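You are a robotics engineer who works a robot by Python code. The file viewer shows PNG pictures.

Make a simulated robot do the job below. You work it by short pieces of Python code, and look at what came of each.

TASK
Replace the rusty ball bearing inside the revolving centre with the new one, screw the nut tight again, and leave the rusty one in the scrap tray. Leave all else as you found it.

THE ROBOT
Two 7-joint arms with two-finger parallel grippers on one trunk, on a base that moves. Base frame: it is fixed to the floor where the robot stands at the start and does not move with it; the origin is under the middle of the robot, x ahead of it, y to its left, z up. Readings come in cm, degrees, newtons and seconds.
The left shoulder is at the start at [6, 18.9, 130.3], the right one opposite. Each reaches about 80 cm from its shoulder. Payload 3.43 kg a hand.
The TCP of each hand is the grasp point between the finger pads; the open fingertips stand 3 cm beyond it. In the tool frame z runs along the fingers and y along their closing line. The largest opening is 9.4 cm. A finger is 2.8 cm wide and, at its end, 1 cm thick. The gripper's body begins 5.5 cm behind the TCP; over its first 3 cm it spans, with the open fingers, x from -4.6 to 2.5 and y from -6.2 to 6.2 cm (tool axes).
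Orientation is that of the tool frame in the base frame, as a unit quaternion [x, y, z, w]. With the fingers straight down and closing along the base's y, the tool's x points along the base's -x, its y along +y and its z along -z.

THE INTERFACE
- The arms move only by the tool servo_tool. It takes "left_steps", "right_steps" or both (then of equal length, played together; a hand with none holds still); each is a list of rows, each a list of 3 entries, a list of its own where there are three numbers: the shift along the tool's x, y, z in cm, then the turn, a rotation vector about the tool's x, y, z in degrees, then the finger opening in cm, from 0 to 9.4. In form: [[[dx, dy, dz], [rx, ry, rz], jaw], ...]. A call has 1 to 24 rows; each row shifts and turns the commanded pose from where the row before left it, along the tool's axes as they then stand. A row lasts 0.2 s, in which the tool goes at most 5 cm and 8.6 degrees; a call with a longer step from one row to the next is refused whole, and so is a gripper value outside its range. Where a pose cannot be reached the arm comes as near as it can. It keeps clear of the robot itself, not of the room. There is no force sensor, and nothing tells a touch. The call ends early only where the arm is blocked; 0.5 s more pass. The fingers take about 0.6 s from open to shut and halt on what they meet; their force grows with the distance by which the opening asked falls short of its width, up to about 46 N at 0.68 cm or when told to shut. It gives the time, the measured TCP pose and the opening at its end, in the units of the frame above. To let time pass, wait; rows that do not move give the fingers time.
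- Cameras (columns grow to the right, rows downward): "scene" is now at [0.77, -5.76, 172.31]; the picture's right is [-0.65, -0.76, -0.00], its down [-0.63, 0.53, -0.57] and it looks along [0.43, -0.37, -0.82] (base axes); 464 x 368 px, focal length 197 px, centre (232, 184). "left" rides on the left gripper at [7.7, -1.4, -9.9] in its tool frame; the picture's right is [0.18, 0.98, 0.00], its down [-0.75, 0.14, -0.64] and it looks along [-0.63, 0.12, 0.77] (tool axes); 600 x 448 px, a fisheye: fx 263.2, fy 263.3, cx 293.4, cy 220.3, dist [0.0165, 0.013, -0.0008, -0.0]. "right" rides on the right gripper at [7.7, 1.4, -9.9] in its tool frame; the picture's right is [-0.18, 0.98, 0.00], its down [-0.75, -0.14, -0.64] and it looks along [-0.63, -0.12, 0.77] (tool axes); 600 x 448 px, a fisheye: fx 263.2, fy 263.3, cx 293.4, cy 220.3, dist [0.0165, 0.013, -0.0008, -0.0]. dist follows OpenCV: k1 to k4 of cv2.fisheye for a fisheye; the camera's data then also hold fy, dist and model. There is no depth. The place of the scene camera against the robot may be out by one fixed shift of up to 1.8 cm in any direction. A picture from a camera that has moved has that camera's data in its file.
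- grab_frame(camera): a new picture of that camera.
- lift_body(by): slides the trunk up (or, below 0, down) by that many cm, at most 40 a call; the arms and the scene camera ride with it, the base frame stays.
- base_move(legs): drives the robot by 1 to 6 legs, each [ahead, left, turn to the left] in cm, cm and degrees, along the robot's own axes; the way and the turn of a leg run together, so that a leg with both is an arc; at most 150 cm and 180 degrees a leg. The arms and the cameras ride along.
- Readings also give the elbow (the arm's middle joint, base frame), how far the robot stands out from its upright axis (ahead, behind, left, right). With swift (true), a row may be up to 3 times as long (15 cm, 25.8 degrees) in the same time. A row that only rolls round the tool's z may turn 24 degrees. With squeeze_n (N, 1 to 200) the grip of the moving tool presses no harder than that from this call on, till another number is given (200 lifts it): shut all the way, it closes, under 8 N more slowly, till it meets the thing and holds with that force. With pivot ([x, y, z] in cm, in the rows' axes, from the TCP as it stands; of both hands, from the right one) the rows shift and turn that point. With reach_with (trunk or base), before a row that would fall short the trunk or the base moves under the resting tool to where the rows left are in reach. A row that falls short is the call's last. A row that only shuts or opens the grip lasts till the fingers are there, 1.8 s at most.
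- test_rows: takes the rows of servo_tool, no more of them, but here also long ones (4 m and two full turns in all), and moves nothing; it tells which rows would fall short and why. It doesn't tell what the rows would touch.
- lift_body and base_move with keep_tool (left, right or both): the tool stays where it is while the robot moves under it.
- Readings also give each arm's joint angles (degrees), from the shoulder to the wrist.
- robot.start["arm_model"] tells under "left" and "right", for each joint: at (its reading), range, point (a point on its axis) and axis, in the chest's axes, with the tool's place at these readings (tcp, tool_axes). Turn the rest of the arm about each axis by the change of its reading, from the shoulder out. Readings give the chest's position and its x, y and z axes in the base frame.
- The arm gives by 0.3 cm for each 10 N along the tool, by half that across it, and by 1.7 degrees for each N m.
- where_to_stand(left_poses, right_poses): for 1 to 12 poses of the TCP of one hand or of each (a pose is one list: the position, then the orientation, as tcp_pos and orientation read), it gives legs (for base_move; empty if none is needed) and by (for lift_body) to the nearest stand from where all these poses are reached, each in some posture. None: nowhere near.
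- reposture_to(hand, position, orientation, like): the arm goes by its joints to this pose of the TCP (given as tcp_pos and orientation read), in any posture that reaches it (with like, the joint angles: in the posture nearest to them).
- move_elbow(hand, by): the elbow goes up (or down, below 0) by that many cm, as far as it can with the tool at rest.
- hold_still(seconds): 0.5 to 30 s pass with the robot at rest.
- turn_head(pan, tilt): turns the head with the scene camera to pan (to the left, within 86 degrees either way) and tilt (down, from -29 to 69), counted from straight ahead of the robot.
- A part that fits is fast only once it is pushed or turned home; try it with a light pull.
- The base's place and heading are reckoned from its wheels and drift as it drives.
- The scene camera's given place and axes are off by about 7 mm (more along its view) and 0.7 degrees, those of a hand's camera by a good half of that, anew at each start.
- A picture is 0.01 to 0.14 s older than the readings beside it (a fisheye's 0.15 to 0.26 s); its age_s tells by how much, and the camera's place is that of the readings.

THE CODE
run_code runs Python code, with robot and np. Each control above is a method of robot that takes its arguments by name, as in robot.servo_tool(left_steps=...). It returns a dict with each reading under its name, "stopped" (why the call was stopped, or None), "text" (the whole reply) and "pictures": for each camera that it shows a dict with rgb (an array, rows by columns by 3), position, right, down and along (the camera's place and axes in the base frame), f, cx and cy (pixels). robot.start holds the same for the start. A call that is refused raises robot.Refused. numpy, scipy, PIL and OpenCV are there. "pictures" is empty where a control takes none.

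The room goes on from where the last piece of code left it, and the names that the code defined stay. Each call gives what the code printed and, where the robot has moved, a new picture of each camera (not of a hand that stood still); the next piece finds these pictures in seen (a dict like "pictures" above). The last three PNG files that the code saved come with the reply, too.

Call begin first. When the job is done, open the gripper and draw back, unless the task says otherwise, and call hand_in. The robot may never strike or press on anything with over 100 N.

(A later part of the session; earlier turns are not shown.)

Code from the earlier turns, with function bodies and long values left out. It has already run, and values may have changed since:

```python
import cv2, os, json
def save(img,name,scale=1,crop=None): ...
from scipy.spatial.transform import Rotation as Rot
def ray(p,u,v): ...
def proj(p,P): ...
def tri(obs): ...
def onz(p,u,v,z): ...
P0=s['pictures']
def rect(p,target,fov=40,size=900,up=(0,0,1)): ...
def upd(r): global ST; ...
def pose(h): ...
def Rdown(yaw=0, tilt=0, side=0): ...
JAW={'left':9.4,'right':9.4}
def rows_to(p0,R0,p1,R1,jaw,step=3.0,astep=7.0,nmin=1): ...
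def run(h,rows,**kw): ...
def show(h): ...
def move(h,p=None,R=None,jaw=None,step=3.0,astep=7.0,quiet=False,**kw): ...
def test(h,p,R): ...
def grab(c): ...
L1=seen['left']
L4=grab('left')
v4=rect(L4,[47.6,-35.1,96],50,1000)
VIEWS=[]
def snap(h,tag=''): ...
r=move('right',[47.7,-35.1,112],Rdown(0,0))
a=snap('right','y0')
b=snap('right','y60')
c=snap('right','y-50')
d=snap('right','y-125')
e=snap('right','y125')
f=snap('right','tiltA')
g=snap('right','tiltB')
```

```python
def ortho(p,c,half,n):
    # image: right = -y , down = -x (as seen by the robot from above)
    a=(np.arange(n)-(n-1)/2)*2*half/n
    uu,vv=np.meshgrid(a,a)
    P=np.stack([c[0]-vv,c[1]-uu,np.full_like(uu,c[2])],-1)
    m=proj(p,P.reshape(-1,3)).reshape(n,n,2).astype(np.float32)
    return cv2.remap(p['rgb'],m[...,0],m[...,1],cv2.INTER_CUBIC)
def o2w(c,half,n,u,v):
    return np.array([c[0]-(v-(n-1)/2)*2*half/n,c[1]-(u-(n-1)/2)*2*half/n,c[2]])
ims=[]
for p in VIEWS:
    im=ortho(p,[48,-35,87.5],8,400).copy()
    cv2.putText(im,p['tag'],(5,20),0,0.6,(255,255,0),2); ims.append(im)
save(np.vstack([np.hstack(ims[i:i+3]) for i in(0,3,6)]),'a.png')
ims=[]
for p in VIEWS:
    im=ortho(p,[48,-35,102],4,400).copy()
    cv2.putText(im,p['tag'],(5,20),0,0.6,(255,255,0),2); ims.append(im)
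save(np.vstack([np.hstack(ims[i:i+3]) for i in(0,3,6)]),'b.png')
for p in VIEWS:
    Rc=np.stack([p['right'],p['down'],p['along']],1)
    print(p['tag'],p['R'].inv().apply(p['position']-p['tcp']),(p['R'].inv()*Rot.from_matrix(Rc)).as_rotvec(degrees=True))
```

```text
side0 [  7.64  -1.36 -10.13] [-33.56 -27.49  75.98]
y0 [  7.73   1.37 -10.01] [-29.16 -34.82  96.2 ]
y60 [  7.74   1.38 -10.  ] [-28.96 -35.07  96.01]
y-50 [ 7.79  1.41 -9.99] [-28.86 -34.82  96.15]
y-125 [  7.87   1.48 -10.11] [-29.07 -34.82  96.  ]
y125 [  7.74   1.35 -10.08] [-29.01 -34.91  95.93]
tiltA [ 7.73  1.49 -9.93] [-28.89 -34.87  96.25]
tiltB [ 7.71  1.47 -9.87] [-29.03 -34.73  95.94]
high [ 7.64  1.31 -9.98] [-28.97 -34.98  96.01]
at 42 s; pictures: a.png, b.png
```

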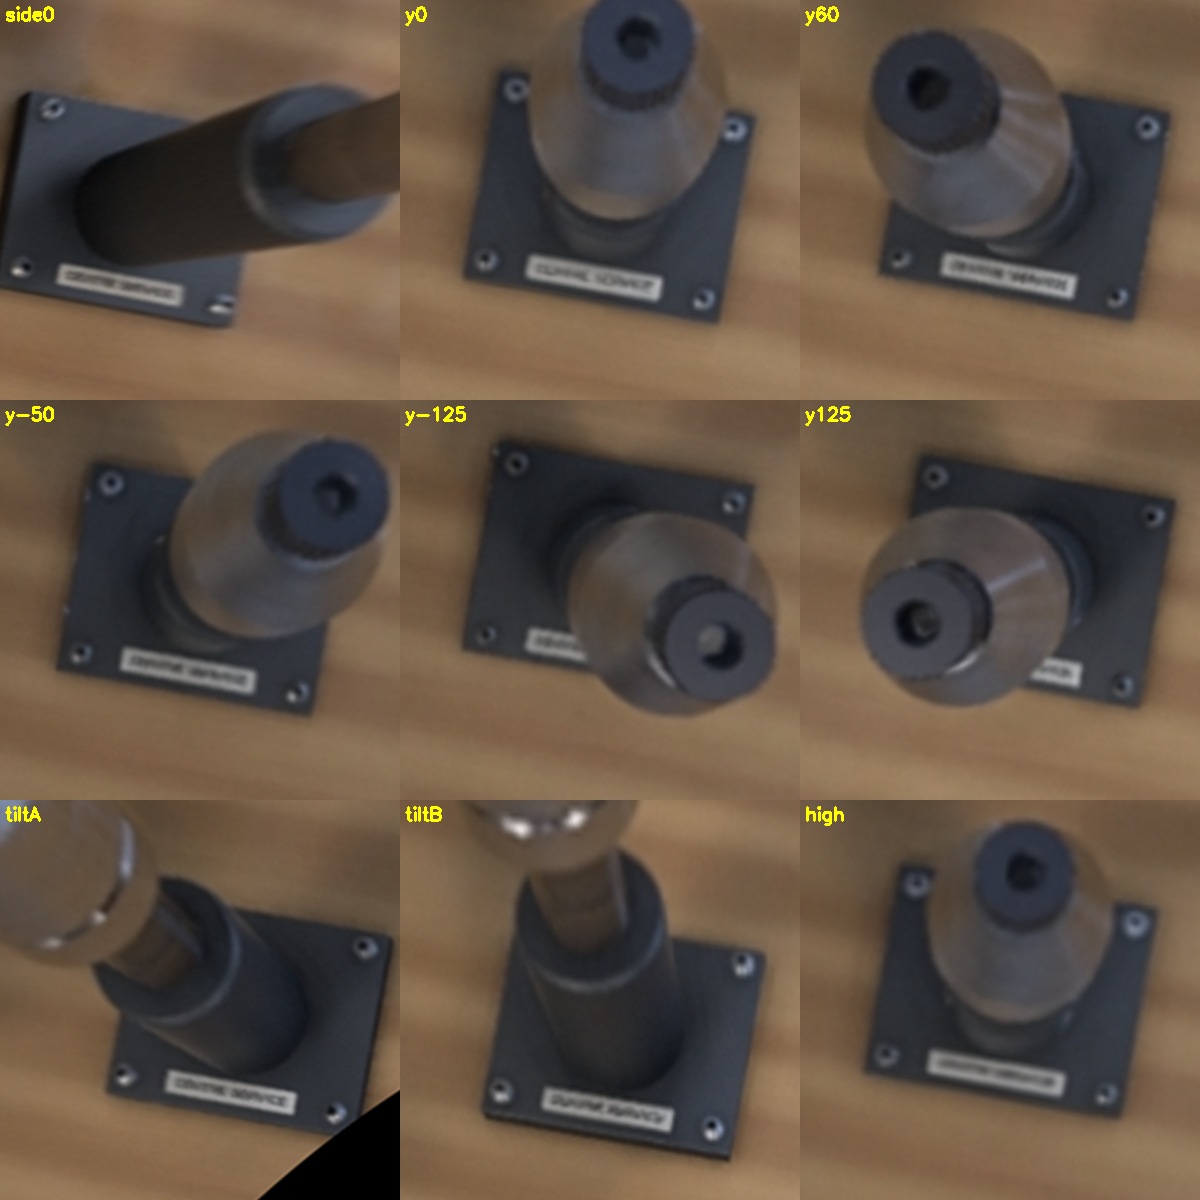

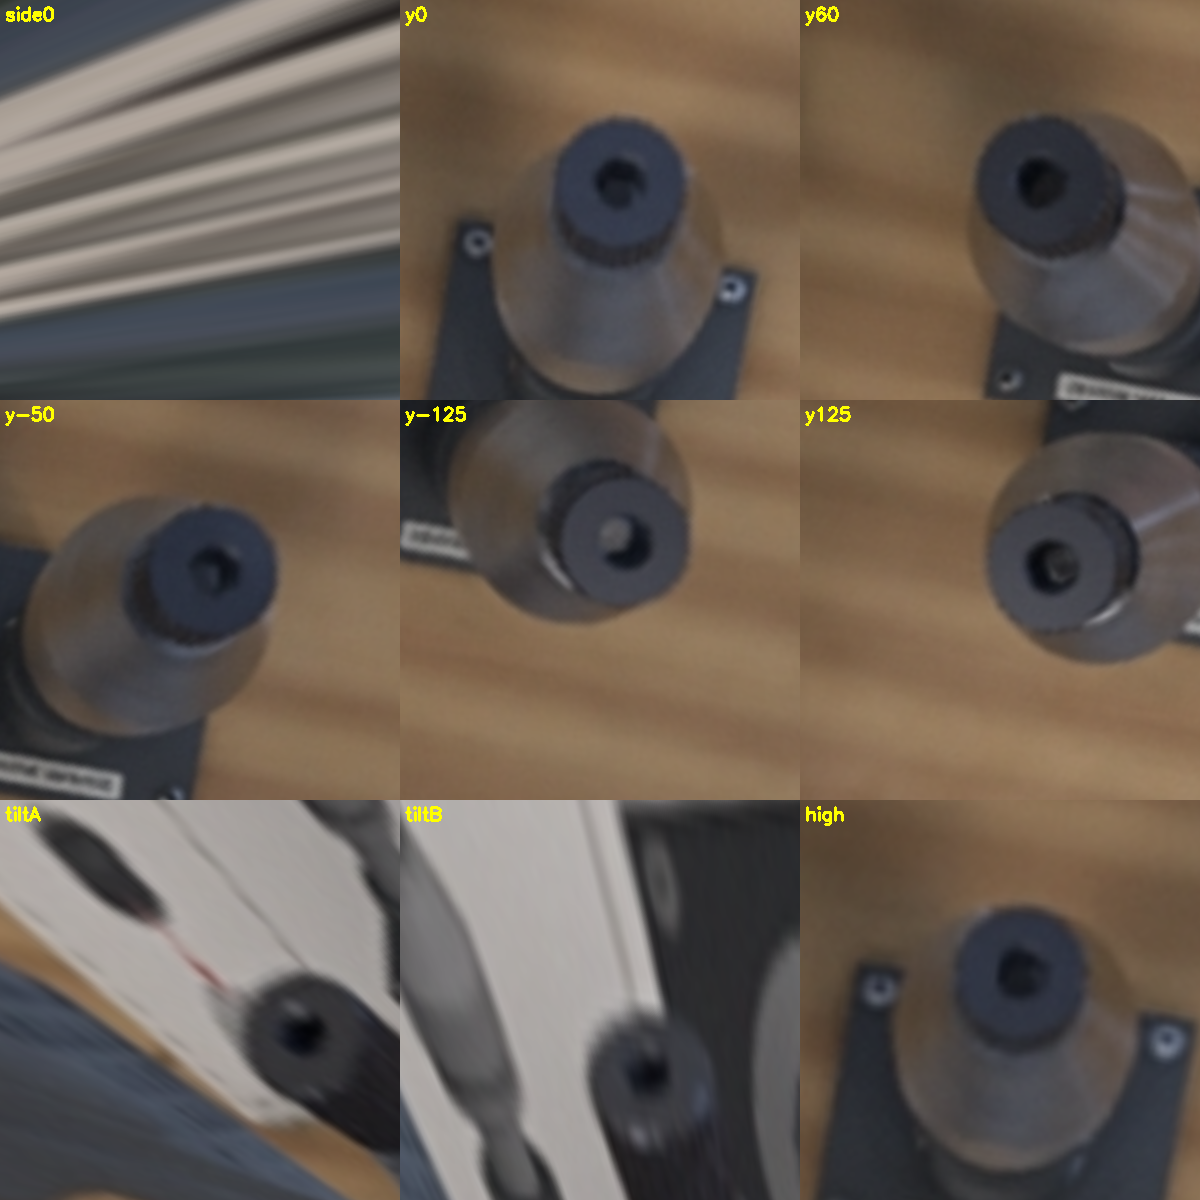

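```python
from scipy.optimize import least_squares
clk={'side0':dict(FL=(51,108),NL=(21,267),NR=(221,305)),
'y0':dict(FL=(116,89),FR=(334,129),NL=(86,260),NR=(303,299)),
'y60':dict(FR=(348,127),NL=(100,257),NR=(317,297)),
'y-50':dict(FL=(110,83),NL=(80,253),NR=(296,292)),
'y-125':dict(FL=(116,63),FR=(333,103),NL=(86,235)),
'y125':dict(FL=(135,76),FR=(353,116),NR=(322,286)),
'tiltA':dict(FR=(365,147),NL=(124,275),NR=(335,312)),
'tiltB':dict(FR=(342,164),NL=(100,291),NR=(312,328)),
'high':dict(FL=(117,83),FR=(335,123),NL=(86,255),NR=(305,293))}
nutc={'y0':(220,182),'y60':(242,181),'y-50':(213,172),'y-125':(225,141),'y125':(251,166),'tiltA':(303,230),'tiltB':(249,272),'high':(221,171)}
OBS=[]
for i,p in enumerate(VIEWS):
    for k,(u,v) in clk[p['tag']].items(): OBS.append((i,k,proj(p,o2w([48,-35,87.5],8,400,u,v))[0]))
    if p['tag'] in nutc: OBS.append((i,'nut',proj(p,o2w([48,-35,102],4,400,*nutc[p['tag']]))[0]))
def corr(p,x):
    Rc=np.stack([p['right'],p['down'],p['along']],1)
    U,_,Vt=np.linalg.svd(Rc); Rc=U@Vt
    q=dict(p); q['position']=np.array(p['position'])+Rc@x[:3]
    R2=Rc@Rot.from_rotvec(x[3:6],degrees=True).as_matrix()
    q['right'],q['down'],q['along']=R2[:,0],R2[:,1],R2[:,2]
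    return q
names=['FL','FR','NL','NR','nut']
X0=np.array([[52,-32,87.5],[51,-40,87.5],[45,-30,87.5],[44,-39,87.5],[48.5,-35.5,102]])
def res(x):
    X=x[6:21].reshape(5,3); r=[]
    for i,k,uv in OBS:
        if VIEWS[i]['hand']!='right': continue
        r+=list((proj(corr(corr(VIEWS[i],x[:6]),x[21+6*i:27+6*i]),X[names.index(k)])[0]-uv)/0.4)
    r+=list(x[:3]/0.4)+list(x[3:6]/0.5)
    for i in range(9): r+=list(x[21+6*i:24+6*i]/0.04)+list(x[24+6*i:27+6*i]/0.08)
    return np.array(r)
sol=least_squares(res,np.r_[np.zeros(6),X0.ravel(),np.zeros(54)])
x=sol.x; cov=np.linalg.inv(sol.jac.T@sol.jac); sd=np.sqrt(np.diag(cov))
print(x[:6],sd[:6]); print(x[6:21].reshape(5,3)); print(sd[6:21].reshape(5,3)); print('centre',x[6:18].reshape(4,3).mean(0)); print(sol.cost, (sol.fun[:66]*.4).round(1)); print(x[21:].reshape(9,6))
CAL={'right':x[:6].copy(),'left':np.zeros(6)}
```

```text
[-0.22 -0.09  0.27 -0.09  0.15 -0.13] [0.06 0.15 0.22 0.12 0.17 0.18]
[[ 53.15 -31.74  85.59]
 [ 51.51 -40.85  85.63]
 [ 45.98 -30.49  85.66]
 [ 44.39 -39.58  85.65]
 [ 48.75 -35.66 101.1 ]]
[[0.06 0.05 0.21]
 [0.06 0.06 0.13]
 [0.04 0.06 0.13]
 [0.05 0.05 0.13]
 [0.03 0.03 0.13]]
centre [ 48.76 -35.67  85.63]
10.289469872500781 [-0.1 -0.1  0.1  0.   0.1 -0.   0.   0.1 -0.   0.   0.   0.1  0.3 -0.1 -0.   0.1  0.1 -0.   0.1  0.1 -0.  -0.1 -0.1  0.2  0.4  0.  -0.   0.1  0.1
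  0.1  0.1 -0.1 -0.2  0.1  0.  -0.1 -0.1  0.1 -0.1  0.1 -0.  -0.2 -0.1 -0.1 -0.1  0.1 -0.   0.   0.1  0.   0.   0.  -0.3  0.1 -0.1 -0.1 -0.2  0.
  0.2 -0.  -0.2  0.   0.1 -0.1  0.  -0.3]
[[-0.   -0.   -0.   -0.   -0.    0.  ]
 [ 0.    0.01  0.01 -0.02  0.01  0.  ]
 [ 0.03  0.    0.   -0.02  0.06  0.02]
 [ 0.06  0.01 -0.   -0.02  0.09  0.03]
 [-0.02  0.02  0.01 -0.04 -0.03 -0.  ]
 [-0.01 -0.01 -0.    0.01 -0.02 -0.01]
 [ 0.    0.01  0.   -0.02 -0.01 -0.01]
 [-0.05  0.    0.01 -0.01 -0.09 -0.04]
 [-0.01 -0.04 -0.02  0.12 -0.01  0.  ]]
at 42 s; pictures: none, as the robot has not moved
```

```python
AX=np.array([48.76,-35.66]); SCREWS=x[6:18].reshape(4,3).copy()
def C(p): return corr(p,CAL[p['hand']])
def vplane(p,c,zc,halfw,halfh,ppc=50,grid=True):
    o=np.array(p['position']); d=np.array([c[0]-o[0],c[1]-o[1],0]); d/=np.linalg.norm(d); rgt=np.cross(d,[0,0,1])
    nw=int(2*halfw*ppc); nh=int(2*halfh*ppc)
    uu,vv=np.meshgrid((np.arange(nw)-nw/2)/ppc,(np.arange(nh)-nh/2)/ppc)
    P=np.array([c[0],c[1],zc])+uu[...,None]*rgt-vv[...,None]*np.array([0,0,1.])
    m=proj(p,P.reshape(-1,3)).reshape(nh,nw,2).astype(np.float32)
    im=cv2.remap(p['rgb'],m[...,0],m[...,1],cv2.INTER_CUBIC).copy()
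    if grid:
        for z in range(int(np.ceil(zc-halfh)),int(zc+halfh)+1):
            v=int(nh/2-(z-zc)*ppc); cv2.line(im,(0,v),(20,v),(0,255,0),1); cv2.line(im,(nw-20,v),(nw,v),(0,255,0),1); cv2.putText(im,str(z),(22,v+4),0,0.4,(0,255,0),1)
            cv2.line(im,(nw//2-3,v),(nw//2+3,v),(0,255,0),1)
        for k in range(-int(halfw),int(halfw)+1):
            u=int(nw/2+k*ppc); cv2.line(im,(u,0),(u,15),(0,255,0),1); cv2.line(im,(u,nh-15),(u,nh),(0,255,0),1)
    return im
# left camera: rough calibration from side0, L1 and the start picture
LO=[(VIEWS[0],SCREWS[names.index(k)],uv) for i,k,uv in OBS if i==0]
nut3=np.array([*AX,101.1])
LO+=[(L1,nut3,np.array([112,94])),(P0['left'],nut3,np.array([53,199])),(P0['left'],SCREWS[3],np.array([84.5,126])),(P0['left'],SCREWS[2],np.array([127,137])),(VIEWS[0],nut3,proj(L4,v4['position']+ray(v4,479,281)[1])[0])]
def resl(x):
    r=[]
    for p,X,uv in LO: r+=list((proj(corr(p,x),X)[0]-uv)/(0.5 if p is VIEWS[0] else 1))
    return np.r_[r,x[:3]/0.4,x[3:]/0.5]
sl=least_squares(resl,np.zeros(6)); print(sl.x,sl.fun)
CAL['left']=sl.x
save(np.hstack([vplane(C(VIEWS[i]),AX,94,4.5,10) for i in (0,6,7)]),'a.png')
ims=[]
for i in (0,1,2,5,7,8):
    im=ortho(C(VIEWS[i]),[57.5,-19.5,86],4,400).copy(); cv2.putText(im,VIEWS[i]['tag'],(5,20),0,0.6,(255,255,0),2); ims.append(im)
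save(np.vstack([np.hstack(ims[i:i+3]) for i in(0,3)]),'b.png')
```

```text
[ 0.24 -0.04  0.64 -0.12  0.38 -0.6 ] [ 0.08 -0.03 -1.53  0.27 -0.46  0.74  0.28 -0.51 -1.56  0.01  1.05 -0.89  0.29 -0.91  1.92 -0.03  0.59 -0.11  1.61 -0.24  0.76 -1.2 ]
at 42 s; pictures: a.png, b.png
```

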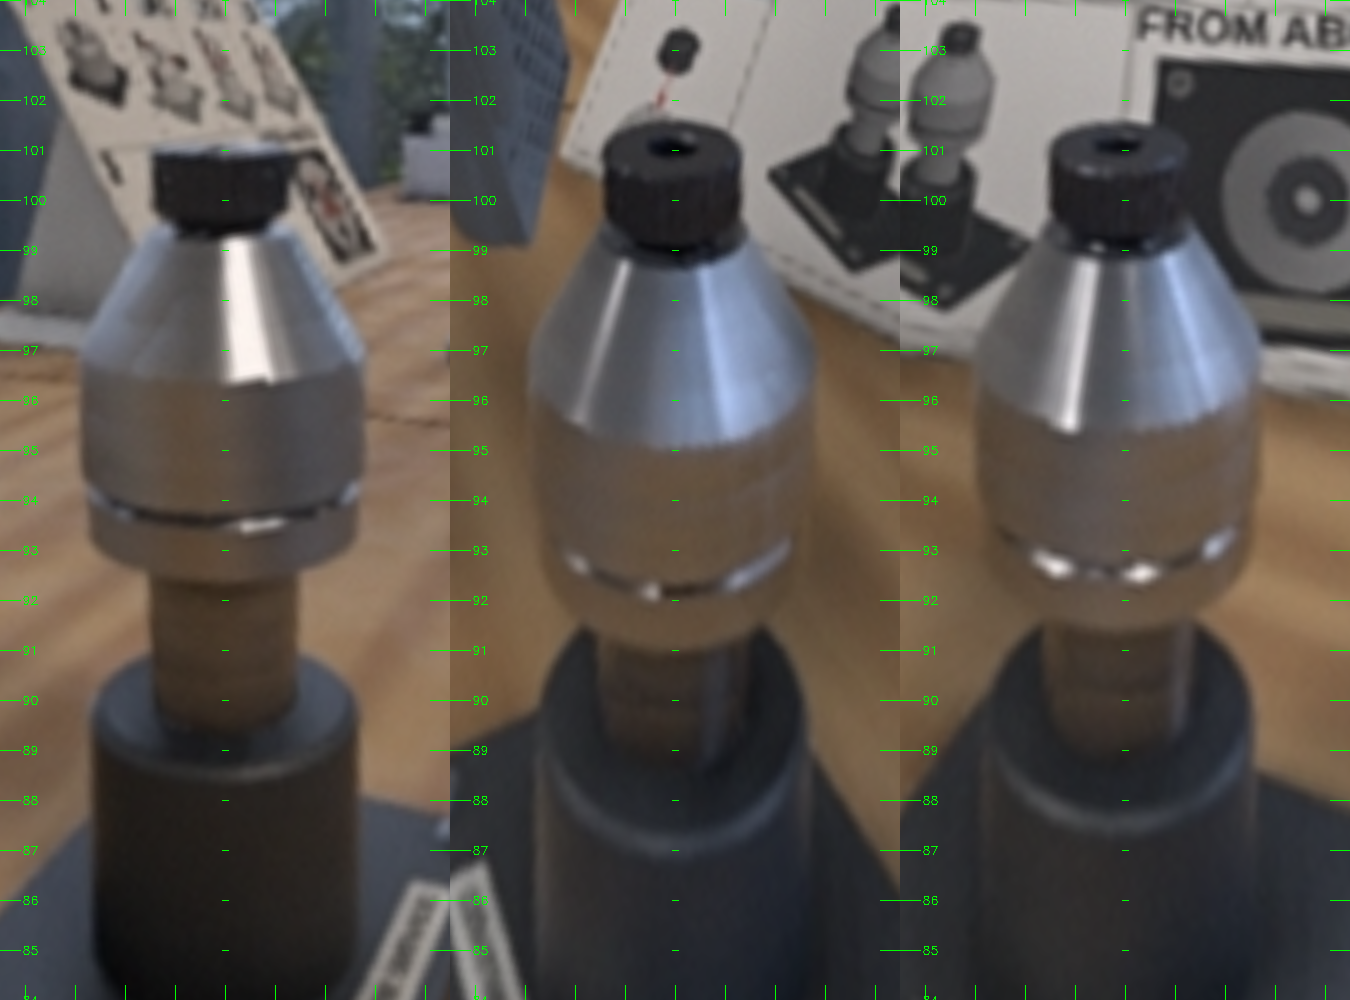

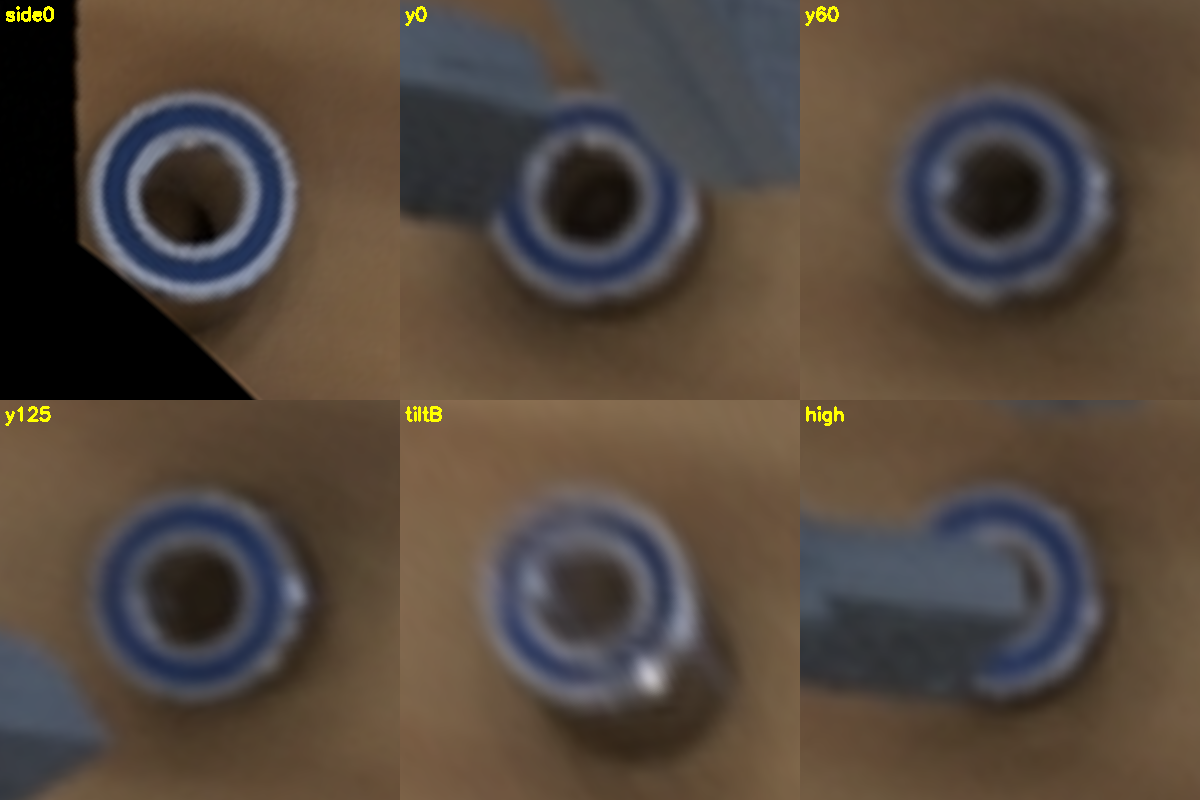

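```python
move('left',[46,-20.5,101],Rdown(-80,52))
def goto(h,p,R,jaw=None,tol=0.12,**kw):
    r=move(h,p,R,jaw,quiet=True,**kw)
    for _ in range(2):
        pp,RR=pose(h)
        if r['stopped'] or (np.linalg.norm(pp-np.array(p))<tol and np.degrees((RR.inv()*R).magnitude())<0.4): break
        r=move(h,p,R,jaw,quiet=True)
    show(h); return r
goto('right',[*AX,106],Rdown(0,0),jaw=3.6)
a=snap('right','hover'); b=snap('left','hover')
save(np.hstack([vplane(C(b),AX,102,5,8),vplane(C(a),AX,102,5,8)]),'a.png')
print(b['position'])
```

```text
left [ 45.82 -20.46 100.74] z-axis [ 0.14 -0.78 -0.61] y-axis [ 0.98  0.17 -0.  ] w 9.39 J [-32.3, 47.4, 55.2, 45.8, -77.1, -36.8, 40.1] t 43.0
right [ 48.7  -35.76 105.97] z-axis [ 0.    0.01 -1.  ] y-axis [-0.    1.    0.01] w 3.62 J [21.6, 53.0, 0.0, 92.8, 0.5, 34.0, -22.0] t 45.5
[ 42.34  -8.3  100.98]
at 47 s; pictures: scene, right, left, a.png
```

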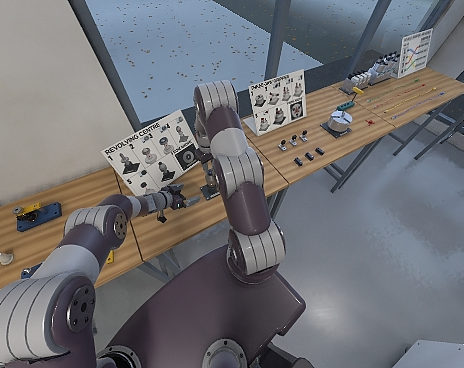

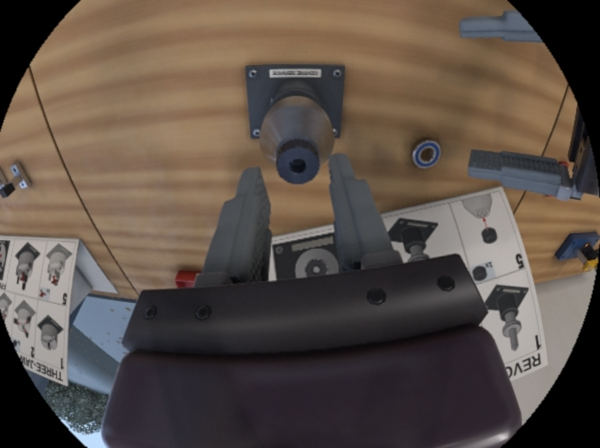

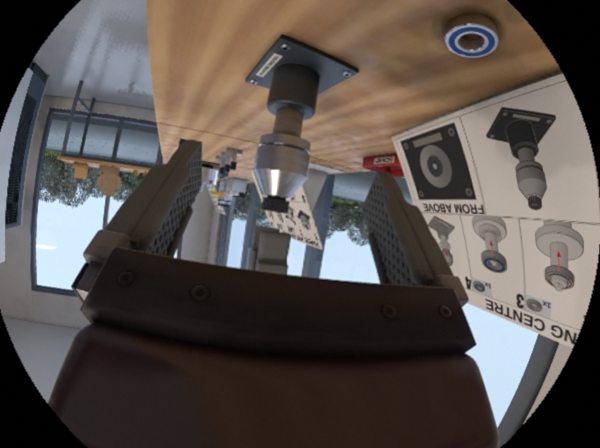

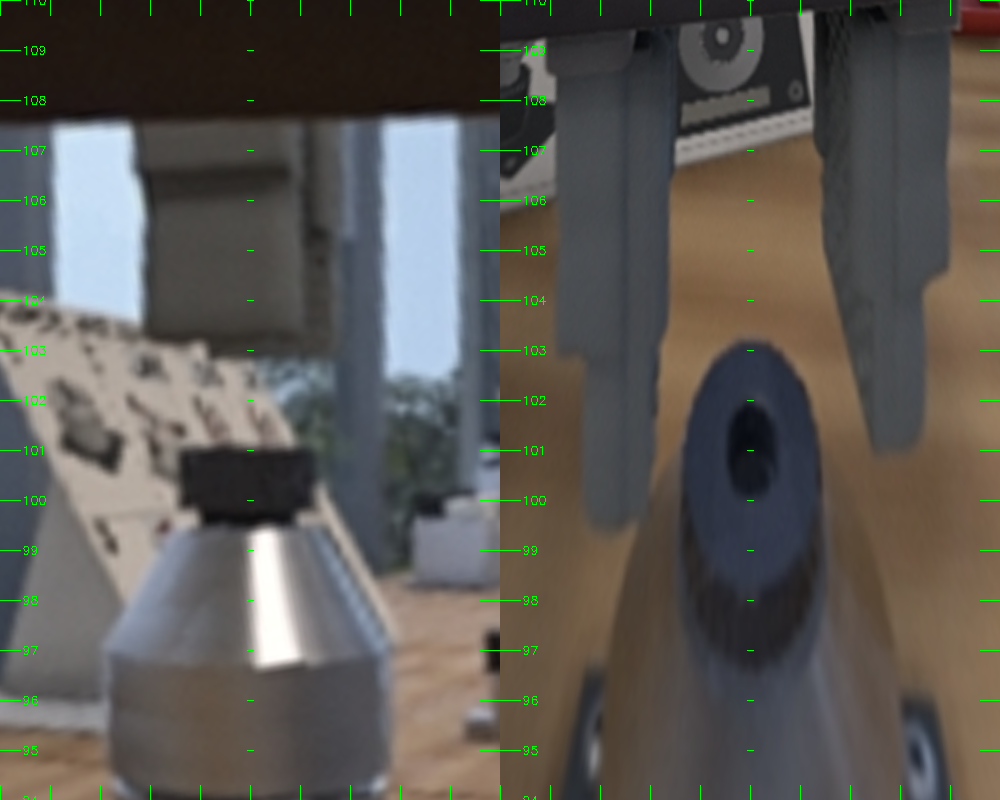

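```python
goto('right',[*AX,106],Rdown(-77,0),jaw=4.0)
goto('right',[*AX,102.9],Rdown(-77,0),step=1.0)
a=snap('right','atnut'); b=snap('left','atnut')
save(np.hstack([vplane(C(b),AX,101,4,4,80),ortho(C(a),[*AX,101.1],4,640)]),'a.png')
```

```text
right [ 48.93 -35.66 105.96] z-axis [ 0.    0.01 -1.  ] y-axis [0.97 0.22 0.  ] w 4.03 J [21.6, 52.6, 1.7, 91.1, 0.6, 34.6, 55.1] t 50.1
right [ 48.67 -35.72 102.94] z-axis [-0. -0. -1.] y-axis [ 0.97  0.22 -0.  ] w 4.03 J [21.4, 55.8, 3.2, 89.8, -0.5, 31.1, 56.2] t 51.3
at 52 s; pictures: scene, right, a.png
```

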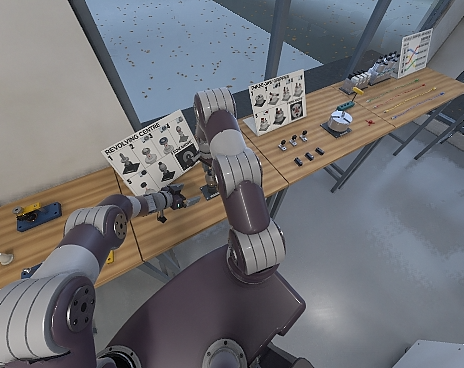

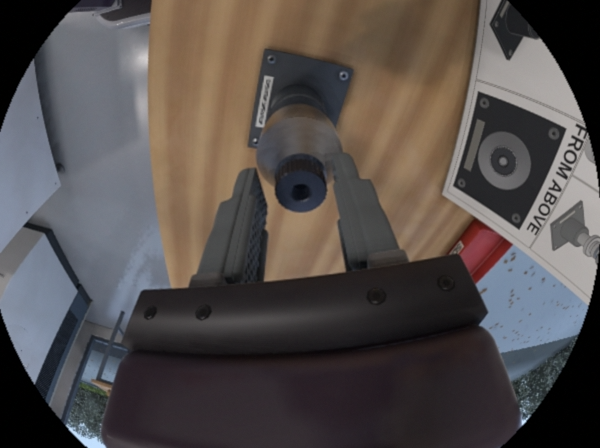

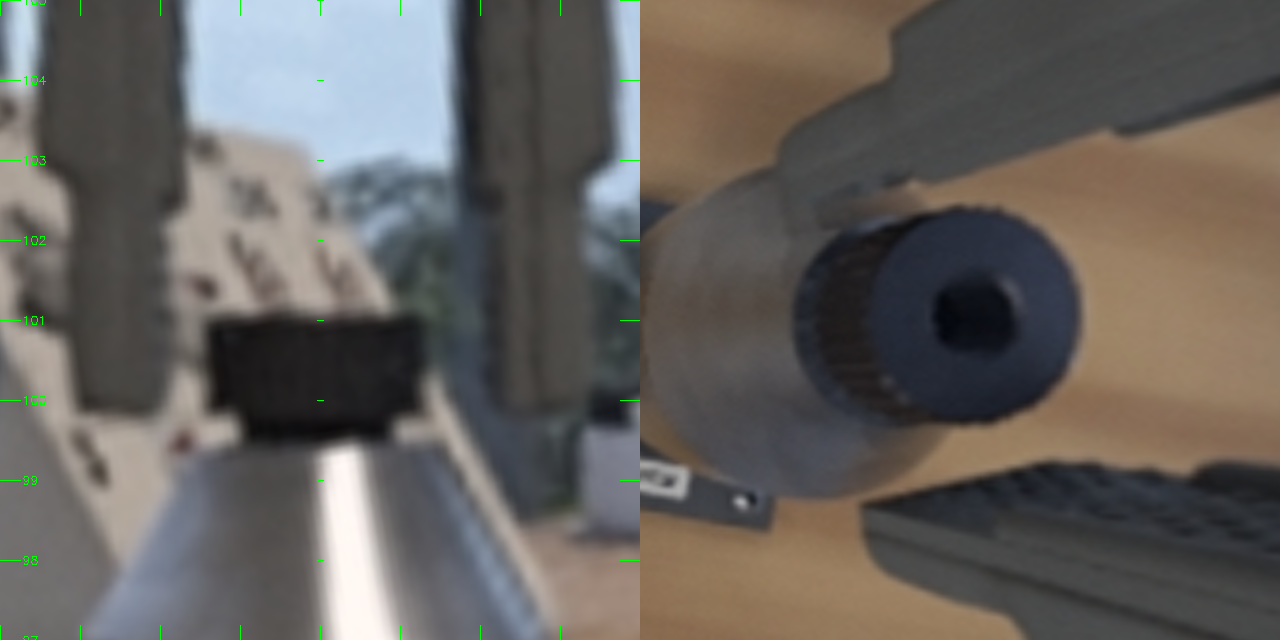

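```python
def grip(h,w,**kw):
    JAW[h]=w
    r=run(h,[[[0,0,0],[0,0,0],w]],**kw); show(h); return r
def yaw_of(h):
    p,R=pose(h); xx=-R.apply([1,0,0]); return np.degrees(np.arctan2(xx[1],xx[0]))
def twist(h,deg,dz=0,per=12,**kw):
    # deg>0: anticlockwise seen from above ; dz>0: up
    n=int(np.ceil(abs(deg)/per))
    r=run(h,[[[0,0,-dz/n],[0,0,-deg/n],JAW[h]]]*n,**kw); show(h); print('  yaw',round(yaw_of(h),1)); return r
def look(zc=101,ztop=101.1,name='a.png'):
    a=snap('right'); b=snap('left')
    save(np.hstack([vplane(C(b),AX,zc,4,4,80),ortho(C(a),[*AX,ztop],4,640)]),name)
    return a,b
grip('right',0.0)
twist('right',30,0.01,per=5)
twist('right',30,0.02,per=5)
a,b=look()
```

```text
right [ 48.76 -35.78 102.89] z-axis [ 0. -0. -1.] y-axis [0.97 0.23 0.  ] w 2.64 J [21.5, 55.8, 3.2, 89.7, -0.2, 31.0, 55.5] t 52.8
right [ 48.78 -35.76 102.9 ] z-axis [ 0.01 -0.   -1.  ] y-axis [0.73 0.68 0.  ] w 2.64 J [21.5, 55.2, 3.9, 89.7, -0.1, 30.7, 25.6] t 54.4
  yaw -47.0
right [ 48.81 -35.73 102.91] z-axis [ 0. -0. -1.] y-axis [0.29 0.96 0.  ] w 2.64 J [21.5, 55.1, 4.5, 89.0, 0.1, 31.0, -4.5] t 55.9
  yaw -17.1
at 57 s; pictures: scene, right, a.png
```

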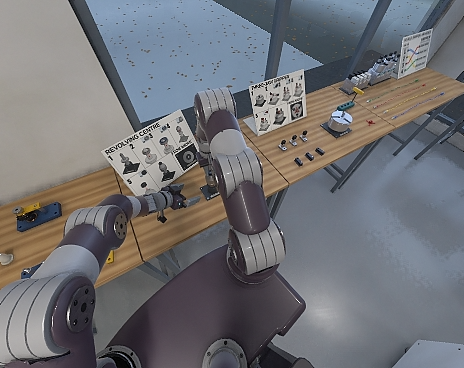

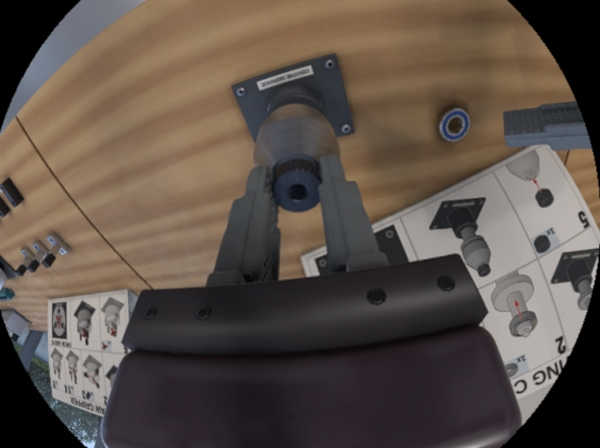

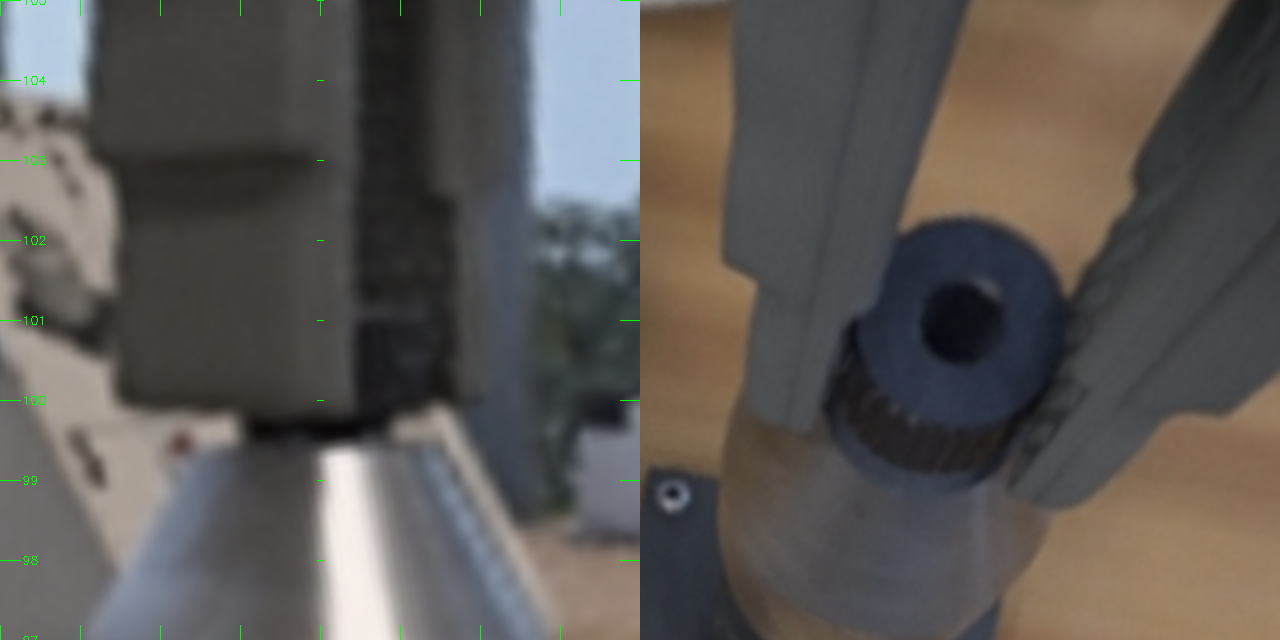

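```python
twist('right',120,0.05,per=10)
TURN=180
a,b=look()
NUT0=VIEWS[-5]
def prof(p,zc=100.5,du=(-0.6,0.6),hh=2.5):
    im=vplane(C(p),AX,zc,2,hh,100,grid=False).astype(float).mean(2)
    return im[:,int(200+du[0]*100):int(200+du[1]*100)].mean(1), zc+hh-np.arange(im.shape[0])/100
def nuttop(p):
    pr,z=prof(p,101.5,hh=2); 
    i=np.where(pr<55)[0]
    return z[i[0]] if len(i) else None
print(NUT0['tag'],NUT0['hand'],nuttop(NUT0),nuttop(b))
```

```text
right [ 48.63 -35.44 102.99] z-axis [ 0.  0. -1.] y-axis [-0.97 -0.23 -0.  ] w 2.64 J [21.5, 53.7, 6.9, 88.0, 0.3, 31.0, -124.8] t 59.6
  yaw 103.1
atnut left 101.0 101.08
at 61 s; pictures: scene, right, a.png
```

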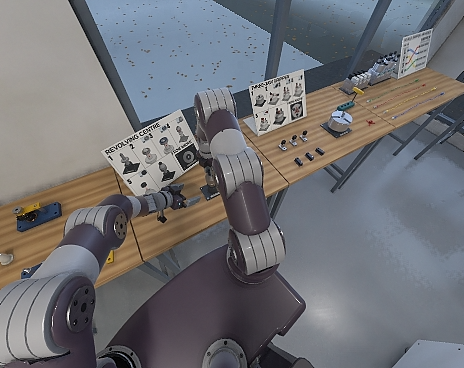

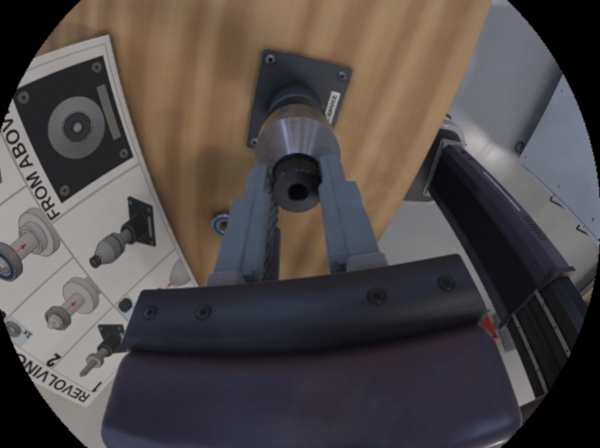

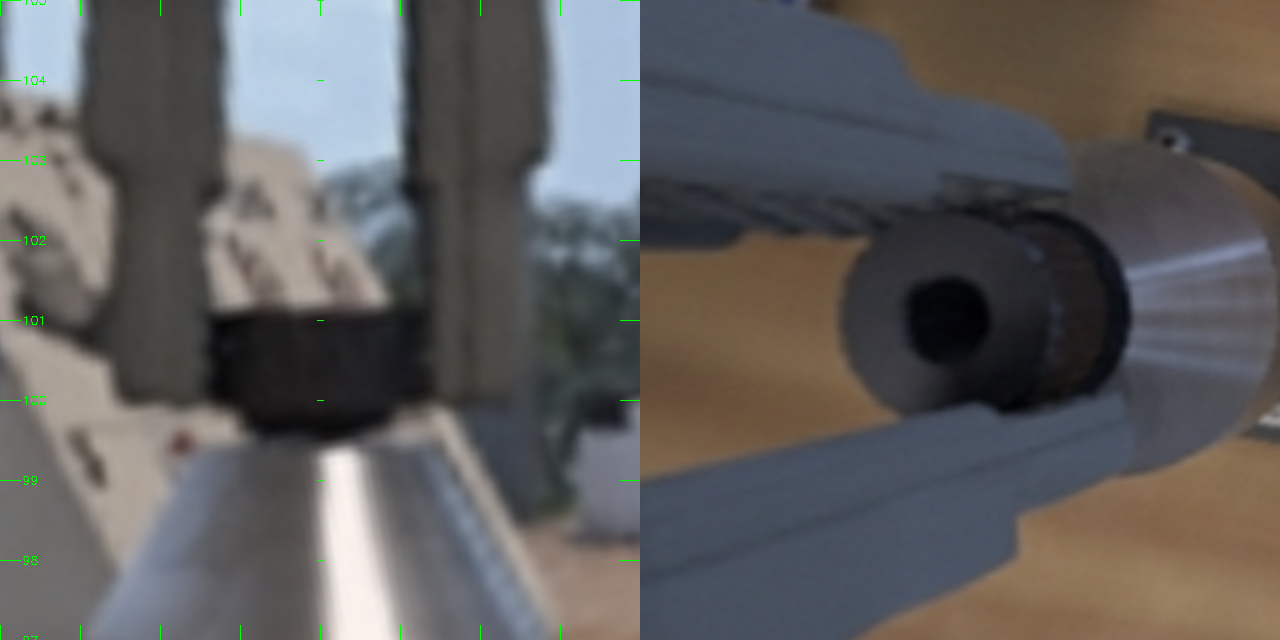

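```python
grip('right',4.0)
for k in range(4):
    twist('right',-45,0,per=22.5)
a,b=look()
print(nuttop(b))
```

```text
right [ 48.51 -35.73 102.9 ] z-axis [ 0. -0. -1.] y-axis [-0.97 -0.23  0.  ] w 4.07 J [21.5, 53.8, 6.9, 87.9, -0.3, 31.1, -124.4] t 61.5
right [ 48.49 -35.8  103.1 ] z-axis [-0.  0. -1.] y-axis [-0.85  0.53  0.  ] w 4.07 J [21.5, 53.3, 7.8, 87.5, -0.1, 31.4, -79.4] t 62.2
  yaw 57.9
right [ 48.54 -35.72 102.96] z-axis [ 0. -0. -1.] y-axis [-0.22  0.97 -0.  ] w 4.07 J [21.4, 53.0, 8.6, 86.8, -0.3, 31.3, -34.0] t 63.1
  yaw 12.9
right [ 48.51 -35.75 102.94] z-axis [ 0.   -0.01 -1.  ] y-axis [ 0.53  0.85 -0.  ] w 4.07 J [21.4, 52.5, 9.5, 86.5, -0.6, 31.1, 11.2] t 63.9
  yaw -32.2
right [ 48.38 -35.75 102.91] z-axis [ 0. -0. -1.] y-axis [0.97 0.23 0.  ] w 4.07 J [21.5, 52.2, 10.4, 86.0, -0.2, 31.2, 55.7] t 64.9
  yaw -76.9
101.08
at 66 s; pictures: scene, right, a.png
```

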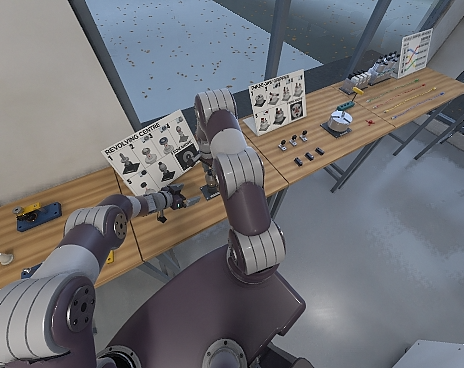

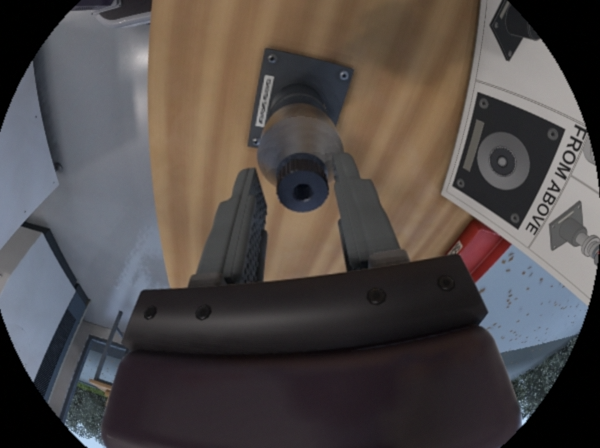

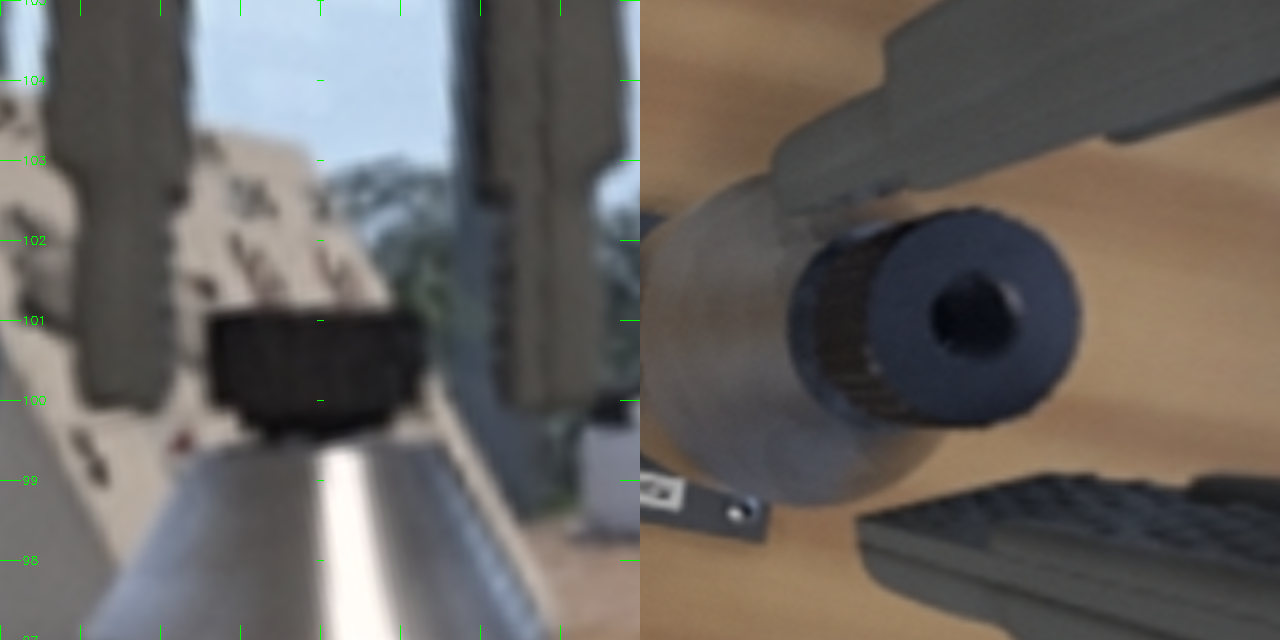

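```python
AX=np.array([48.73,-35.64])
def nudge(h,d,n=1,quiet=True,**kw):
    p,R=pose(h); dd=R.inv().apply(np.array(d,float))/n
    r=run(h,[[dd.tolist(),[0,0,0],JAW[h]]]*n,**kw)
    if not quiet: show(h)
    return r
def nuttop(p,z0=103.5):
    pr,z=prof(p,z0-2.5,du=(-0.5,0.5),hh=2.5)
    i=np.where(pr<55)[0]
    return round(z[i[0]],2) if len(i) else None
nudge('right',[0.23,0.11,0])
twist('right',-60,0,per=20)
def stroke():
    global TURN
    grip('right',0.0)
    twist('right',240,0.10,per=15); TURN+=240
    b=snap('left'); z1=nuttop(b)
    nudge('right',[0,0,0.2])
    b=snap('left'); z2=nuttop(b)
    nudge('right',[0,0,-0.2])
    print('TURN',TURN,'top',z1,'pulled',z2)
    return z2-z1>0.1
free=stroke()
a,b=look()
```

```text
right [ 48.69 -35.68 102.84] z-axis [-0. -0. -1.] y-axis [ 0.68 -0.73  0.  ] w 4.07 J [21.2, 52.1, 11.0, 84.6, -0.3, 32.1, 116.1] t 67.5
  yaw -136.9
right [ 48.71 -35.71 102.87] z-axis [-0. -0. -1.] y-axis [ 0.68 -0.73 -0.  ] w 2.68 J [21.3, 52.2, 11.0, 84.5, -0.3, 32.3, 116.0] t 68.0
right [ 48.76 -35.71 102.95] z-axis [ 0.  0. -1.] y-axis [-0.97 -0.23  0.  ] w 2.68 J [21.3, 51.9, 13.7, 82.6, -0.1, 31.7, -124.5] t 71.7
  yaw 103.2
TURN 420 top 101.18 pulled 101.17
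at 75 s; pictures: scene, right, a.png
```

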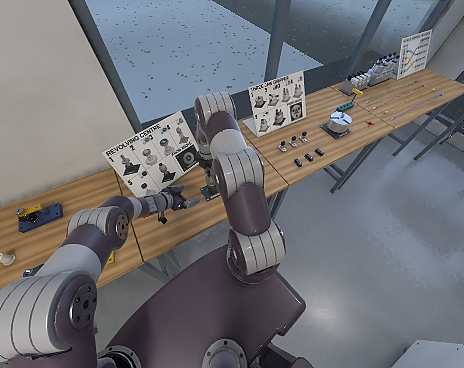

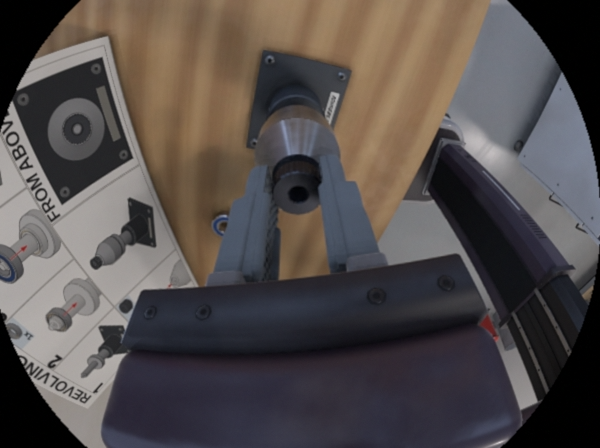

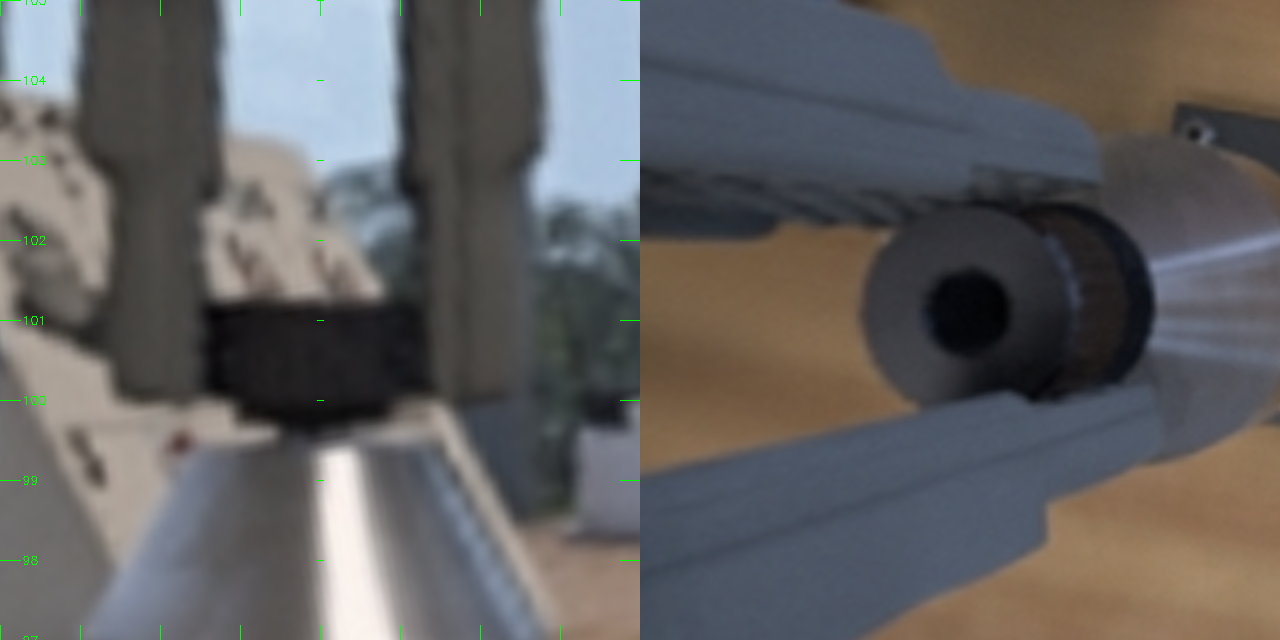

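```python
for k in range(3):
    grip('right',4.0)
    twist('right',-240,0,per=20)
    free=stroke()
    if free: break
a,b=look()
```

```text
right [ 48.7  -35.69 103.1 ] z-axis [-0.  0. -1.] y-axis [-0.97 -0.23  0.  ] w 3.95 J [21.4, 51.8, 13.7, 82.6, 0.0, 31.9, -124.5] t 75.1
right [ 48.78 -35.61 103.  ] z-axis [-0.  0. -1.] y-axis [ 0.68 -0.73 -0.  ] w 3.95 J [21.3, 50.5, 16.6, 80.3, -0.1, 32.5, 115.8] t 77.9
  yaw -137.0
right [ 48.74 -35.59 102.97] z-axis [ 0. -0. -1.] y-axis [ 0.68 -0.73  0.  ] w 2.66 J [21.3, 50.2, 16.9, 80.7, -0.3, 31.8, 116.0] t 78.5
right [ 48.84 -35.54 103.01] z-axis [ 0.  0. -1.] y-axis [-0.97 -0.23  0.  ] w 2.65 J [21.4, 49.2, 19.0, 79.1, 0.0, 32.5, -124.5] t 82.6
  yaw 103.1
TURN 660 top 101.29 pulled 101.28
right [ 48.76 -35.63 103.18] z-axis [-0.01 -0.   -1.  ] y-axis [-0.97 -0.23  0.01] w 4.05 J [21.2, 49.4, 18.8, 78.8, -0.3, 32.9, -124.0] t 85.6
right [ 48.7  -35.51 103.19] z-axis [-0. -0. -1.] y-axis [ 0.68 -0.73  0.  ] w 4.05 J [21.1, 49.3, 20.5, 77.6, -0.6, 32.4, 116.4] t 88.6
  yaw -137.0
right [ 48.75 -35.55 103.16] z-axis [-0. -0. -1.] y-axis [ 0.68 -0.73 -0.  ] w 2.66 J [21.1, 49.5, 20.4, 77.5, -0.5, 32.6, 116.4] t 89.1
right [ 48.76 -35.68 103.31] z-axis [ 0. -0. -1.] y-axis [-0.97 -0.23  0.  ] w 2.62 J [21.3, 48.5, 22.0, 76.8, -0.4, 32.5, -124.2] t 92.7
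  yaw 103.1
TURN 900 top 101.39 pulled 101.38
right [ 48.78 -35.64 103.42] z-axis [ 0. -0. -1.] y-axis [-0.97 -0.22  0.  ] w 4.06 J [21.4, 48.4, 21.9, 76.8, -0.1, 32.6, -124.3] t 95.0
right [ 48.81 -35.62 103.41] z-axis [ 0.01 -0.   -1.  ] y-axis [ 0.68 -0.73  0.01] w 4.06 J [21.3, 47.6, 23.5, 75.9, -0.4, 32.6, 116.2] t 97.9
  yaw -137.2
right [ 48.82 -35.61 103.41] z-axis [ 0. -0. -1.] y-axis [ 0.68 -0.73  0.  ] w 2.66 J [21.3, 47.7, 23.5, 75.8, -0.3, 32.7, 115.8] t 98.4
right [ 48.7  -35.55 103.52] z-axis [ 0.  0. -1.] y-axis [-0.97 -0.23 -0.  ] w 2.65 J [21.4, 47.1, 24.4, 75.1, 0.0, 33.2, -124.5] t 102.0
  yaw 103.1
TURN 1140 top 101.47 pulled 101.48
at 105 s; pictures: scene, right, a.png
```

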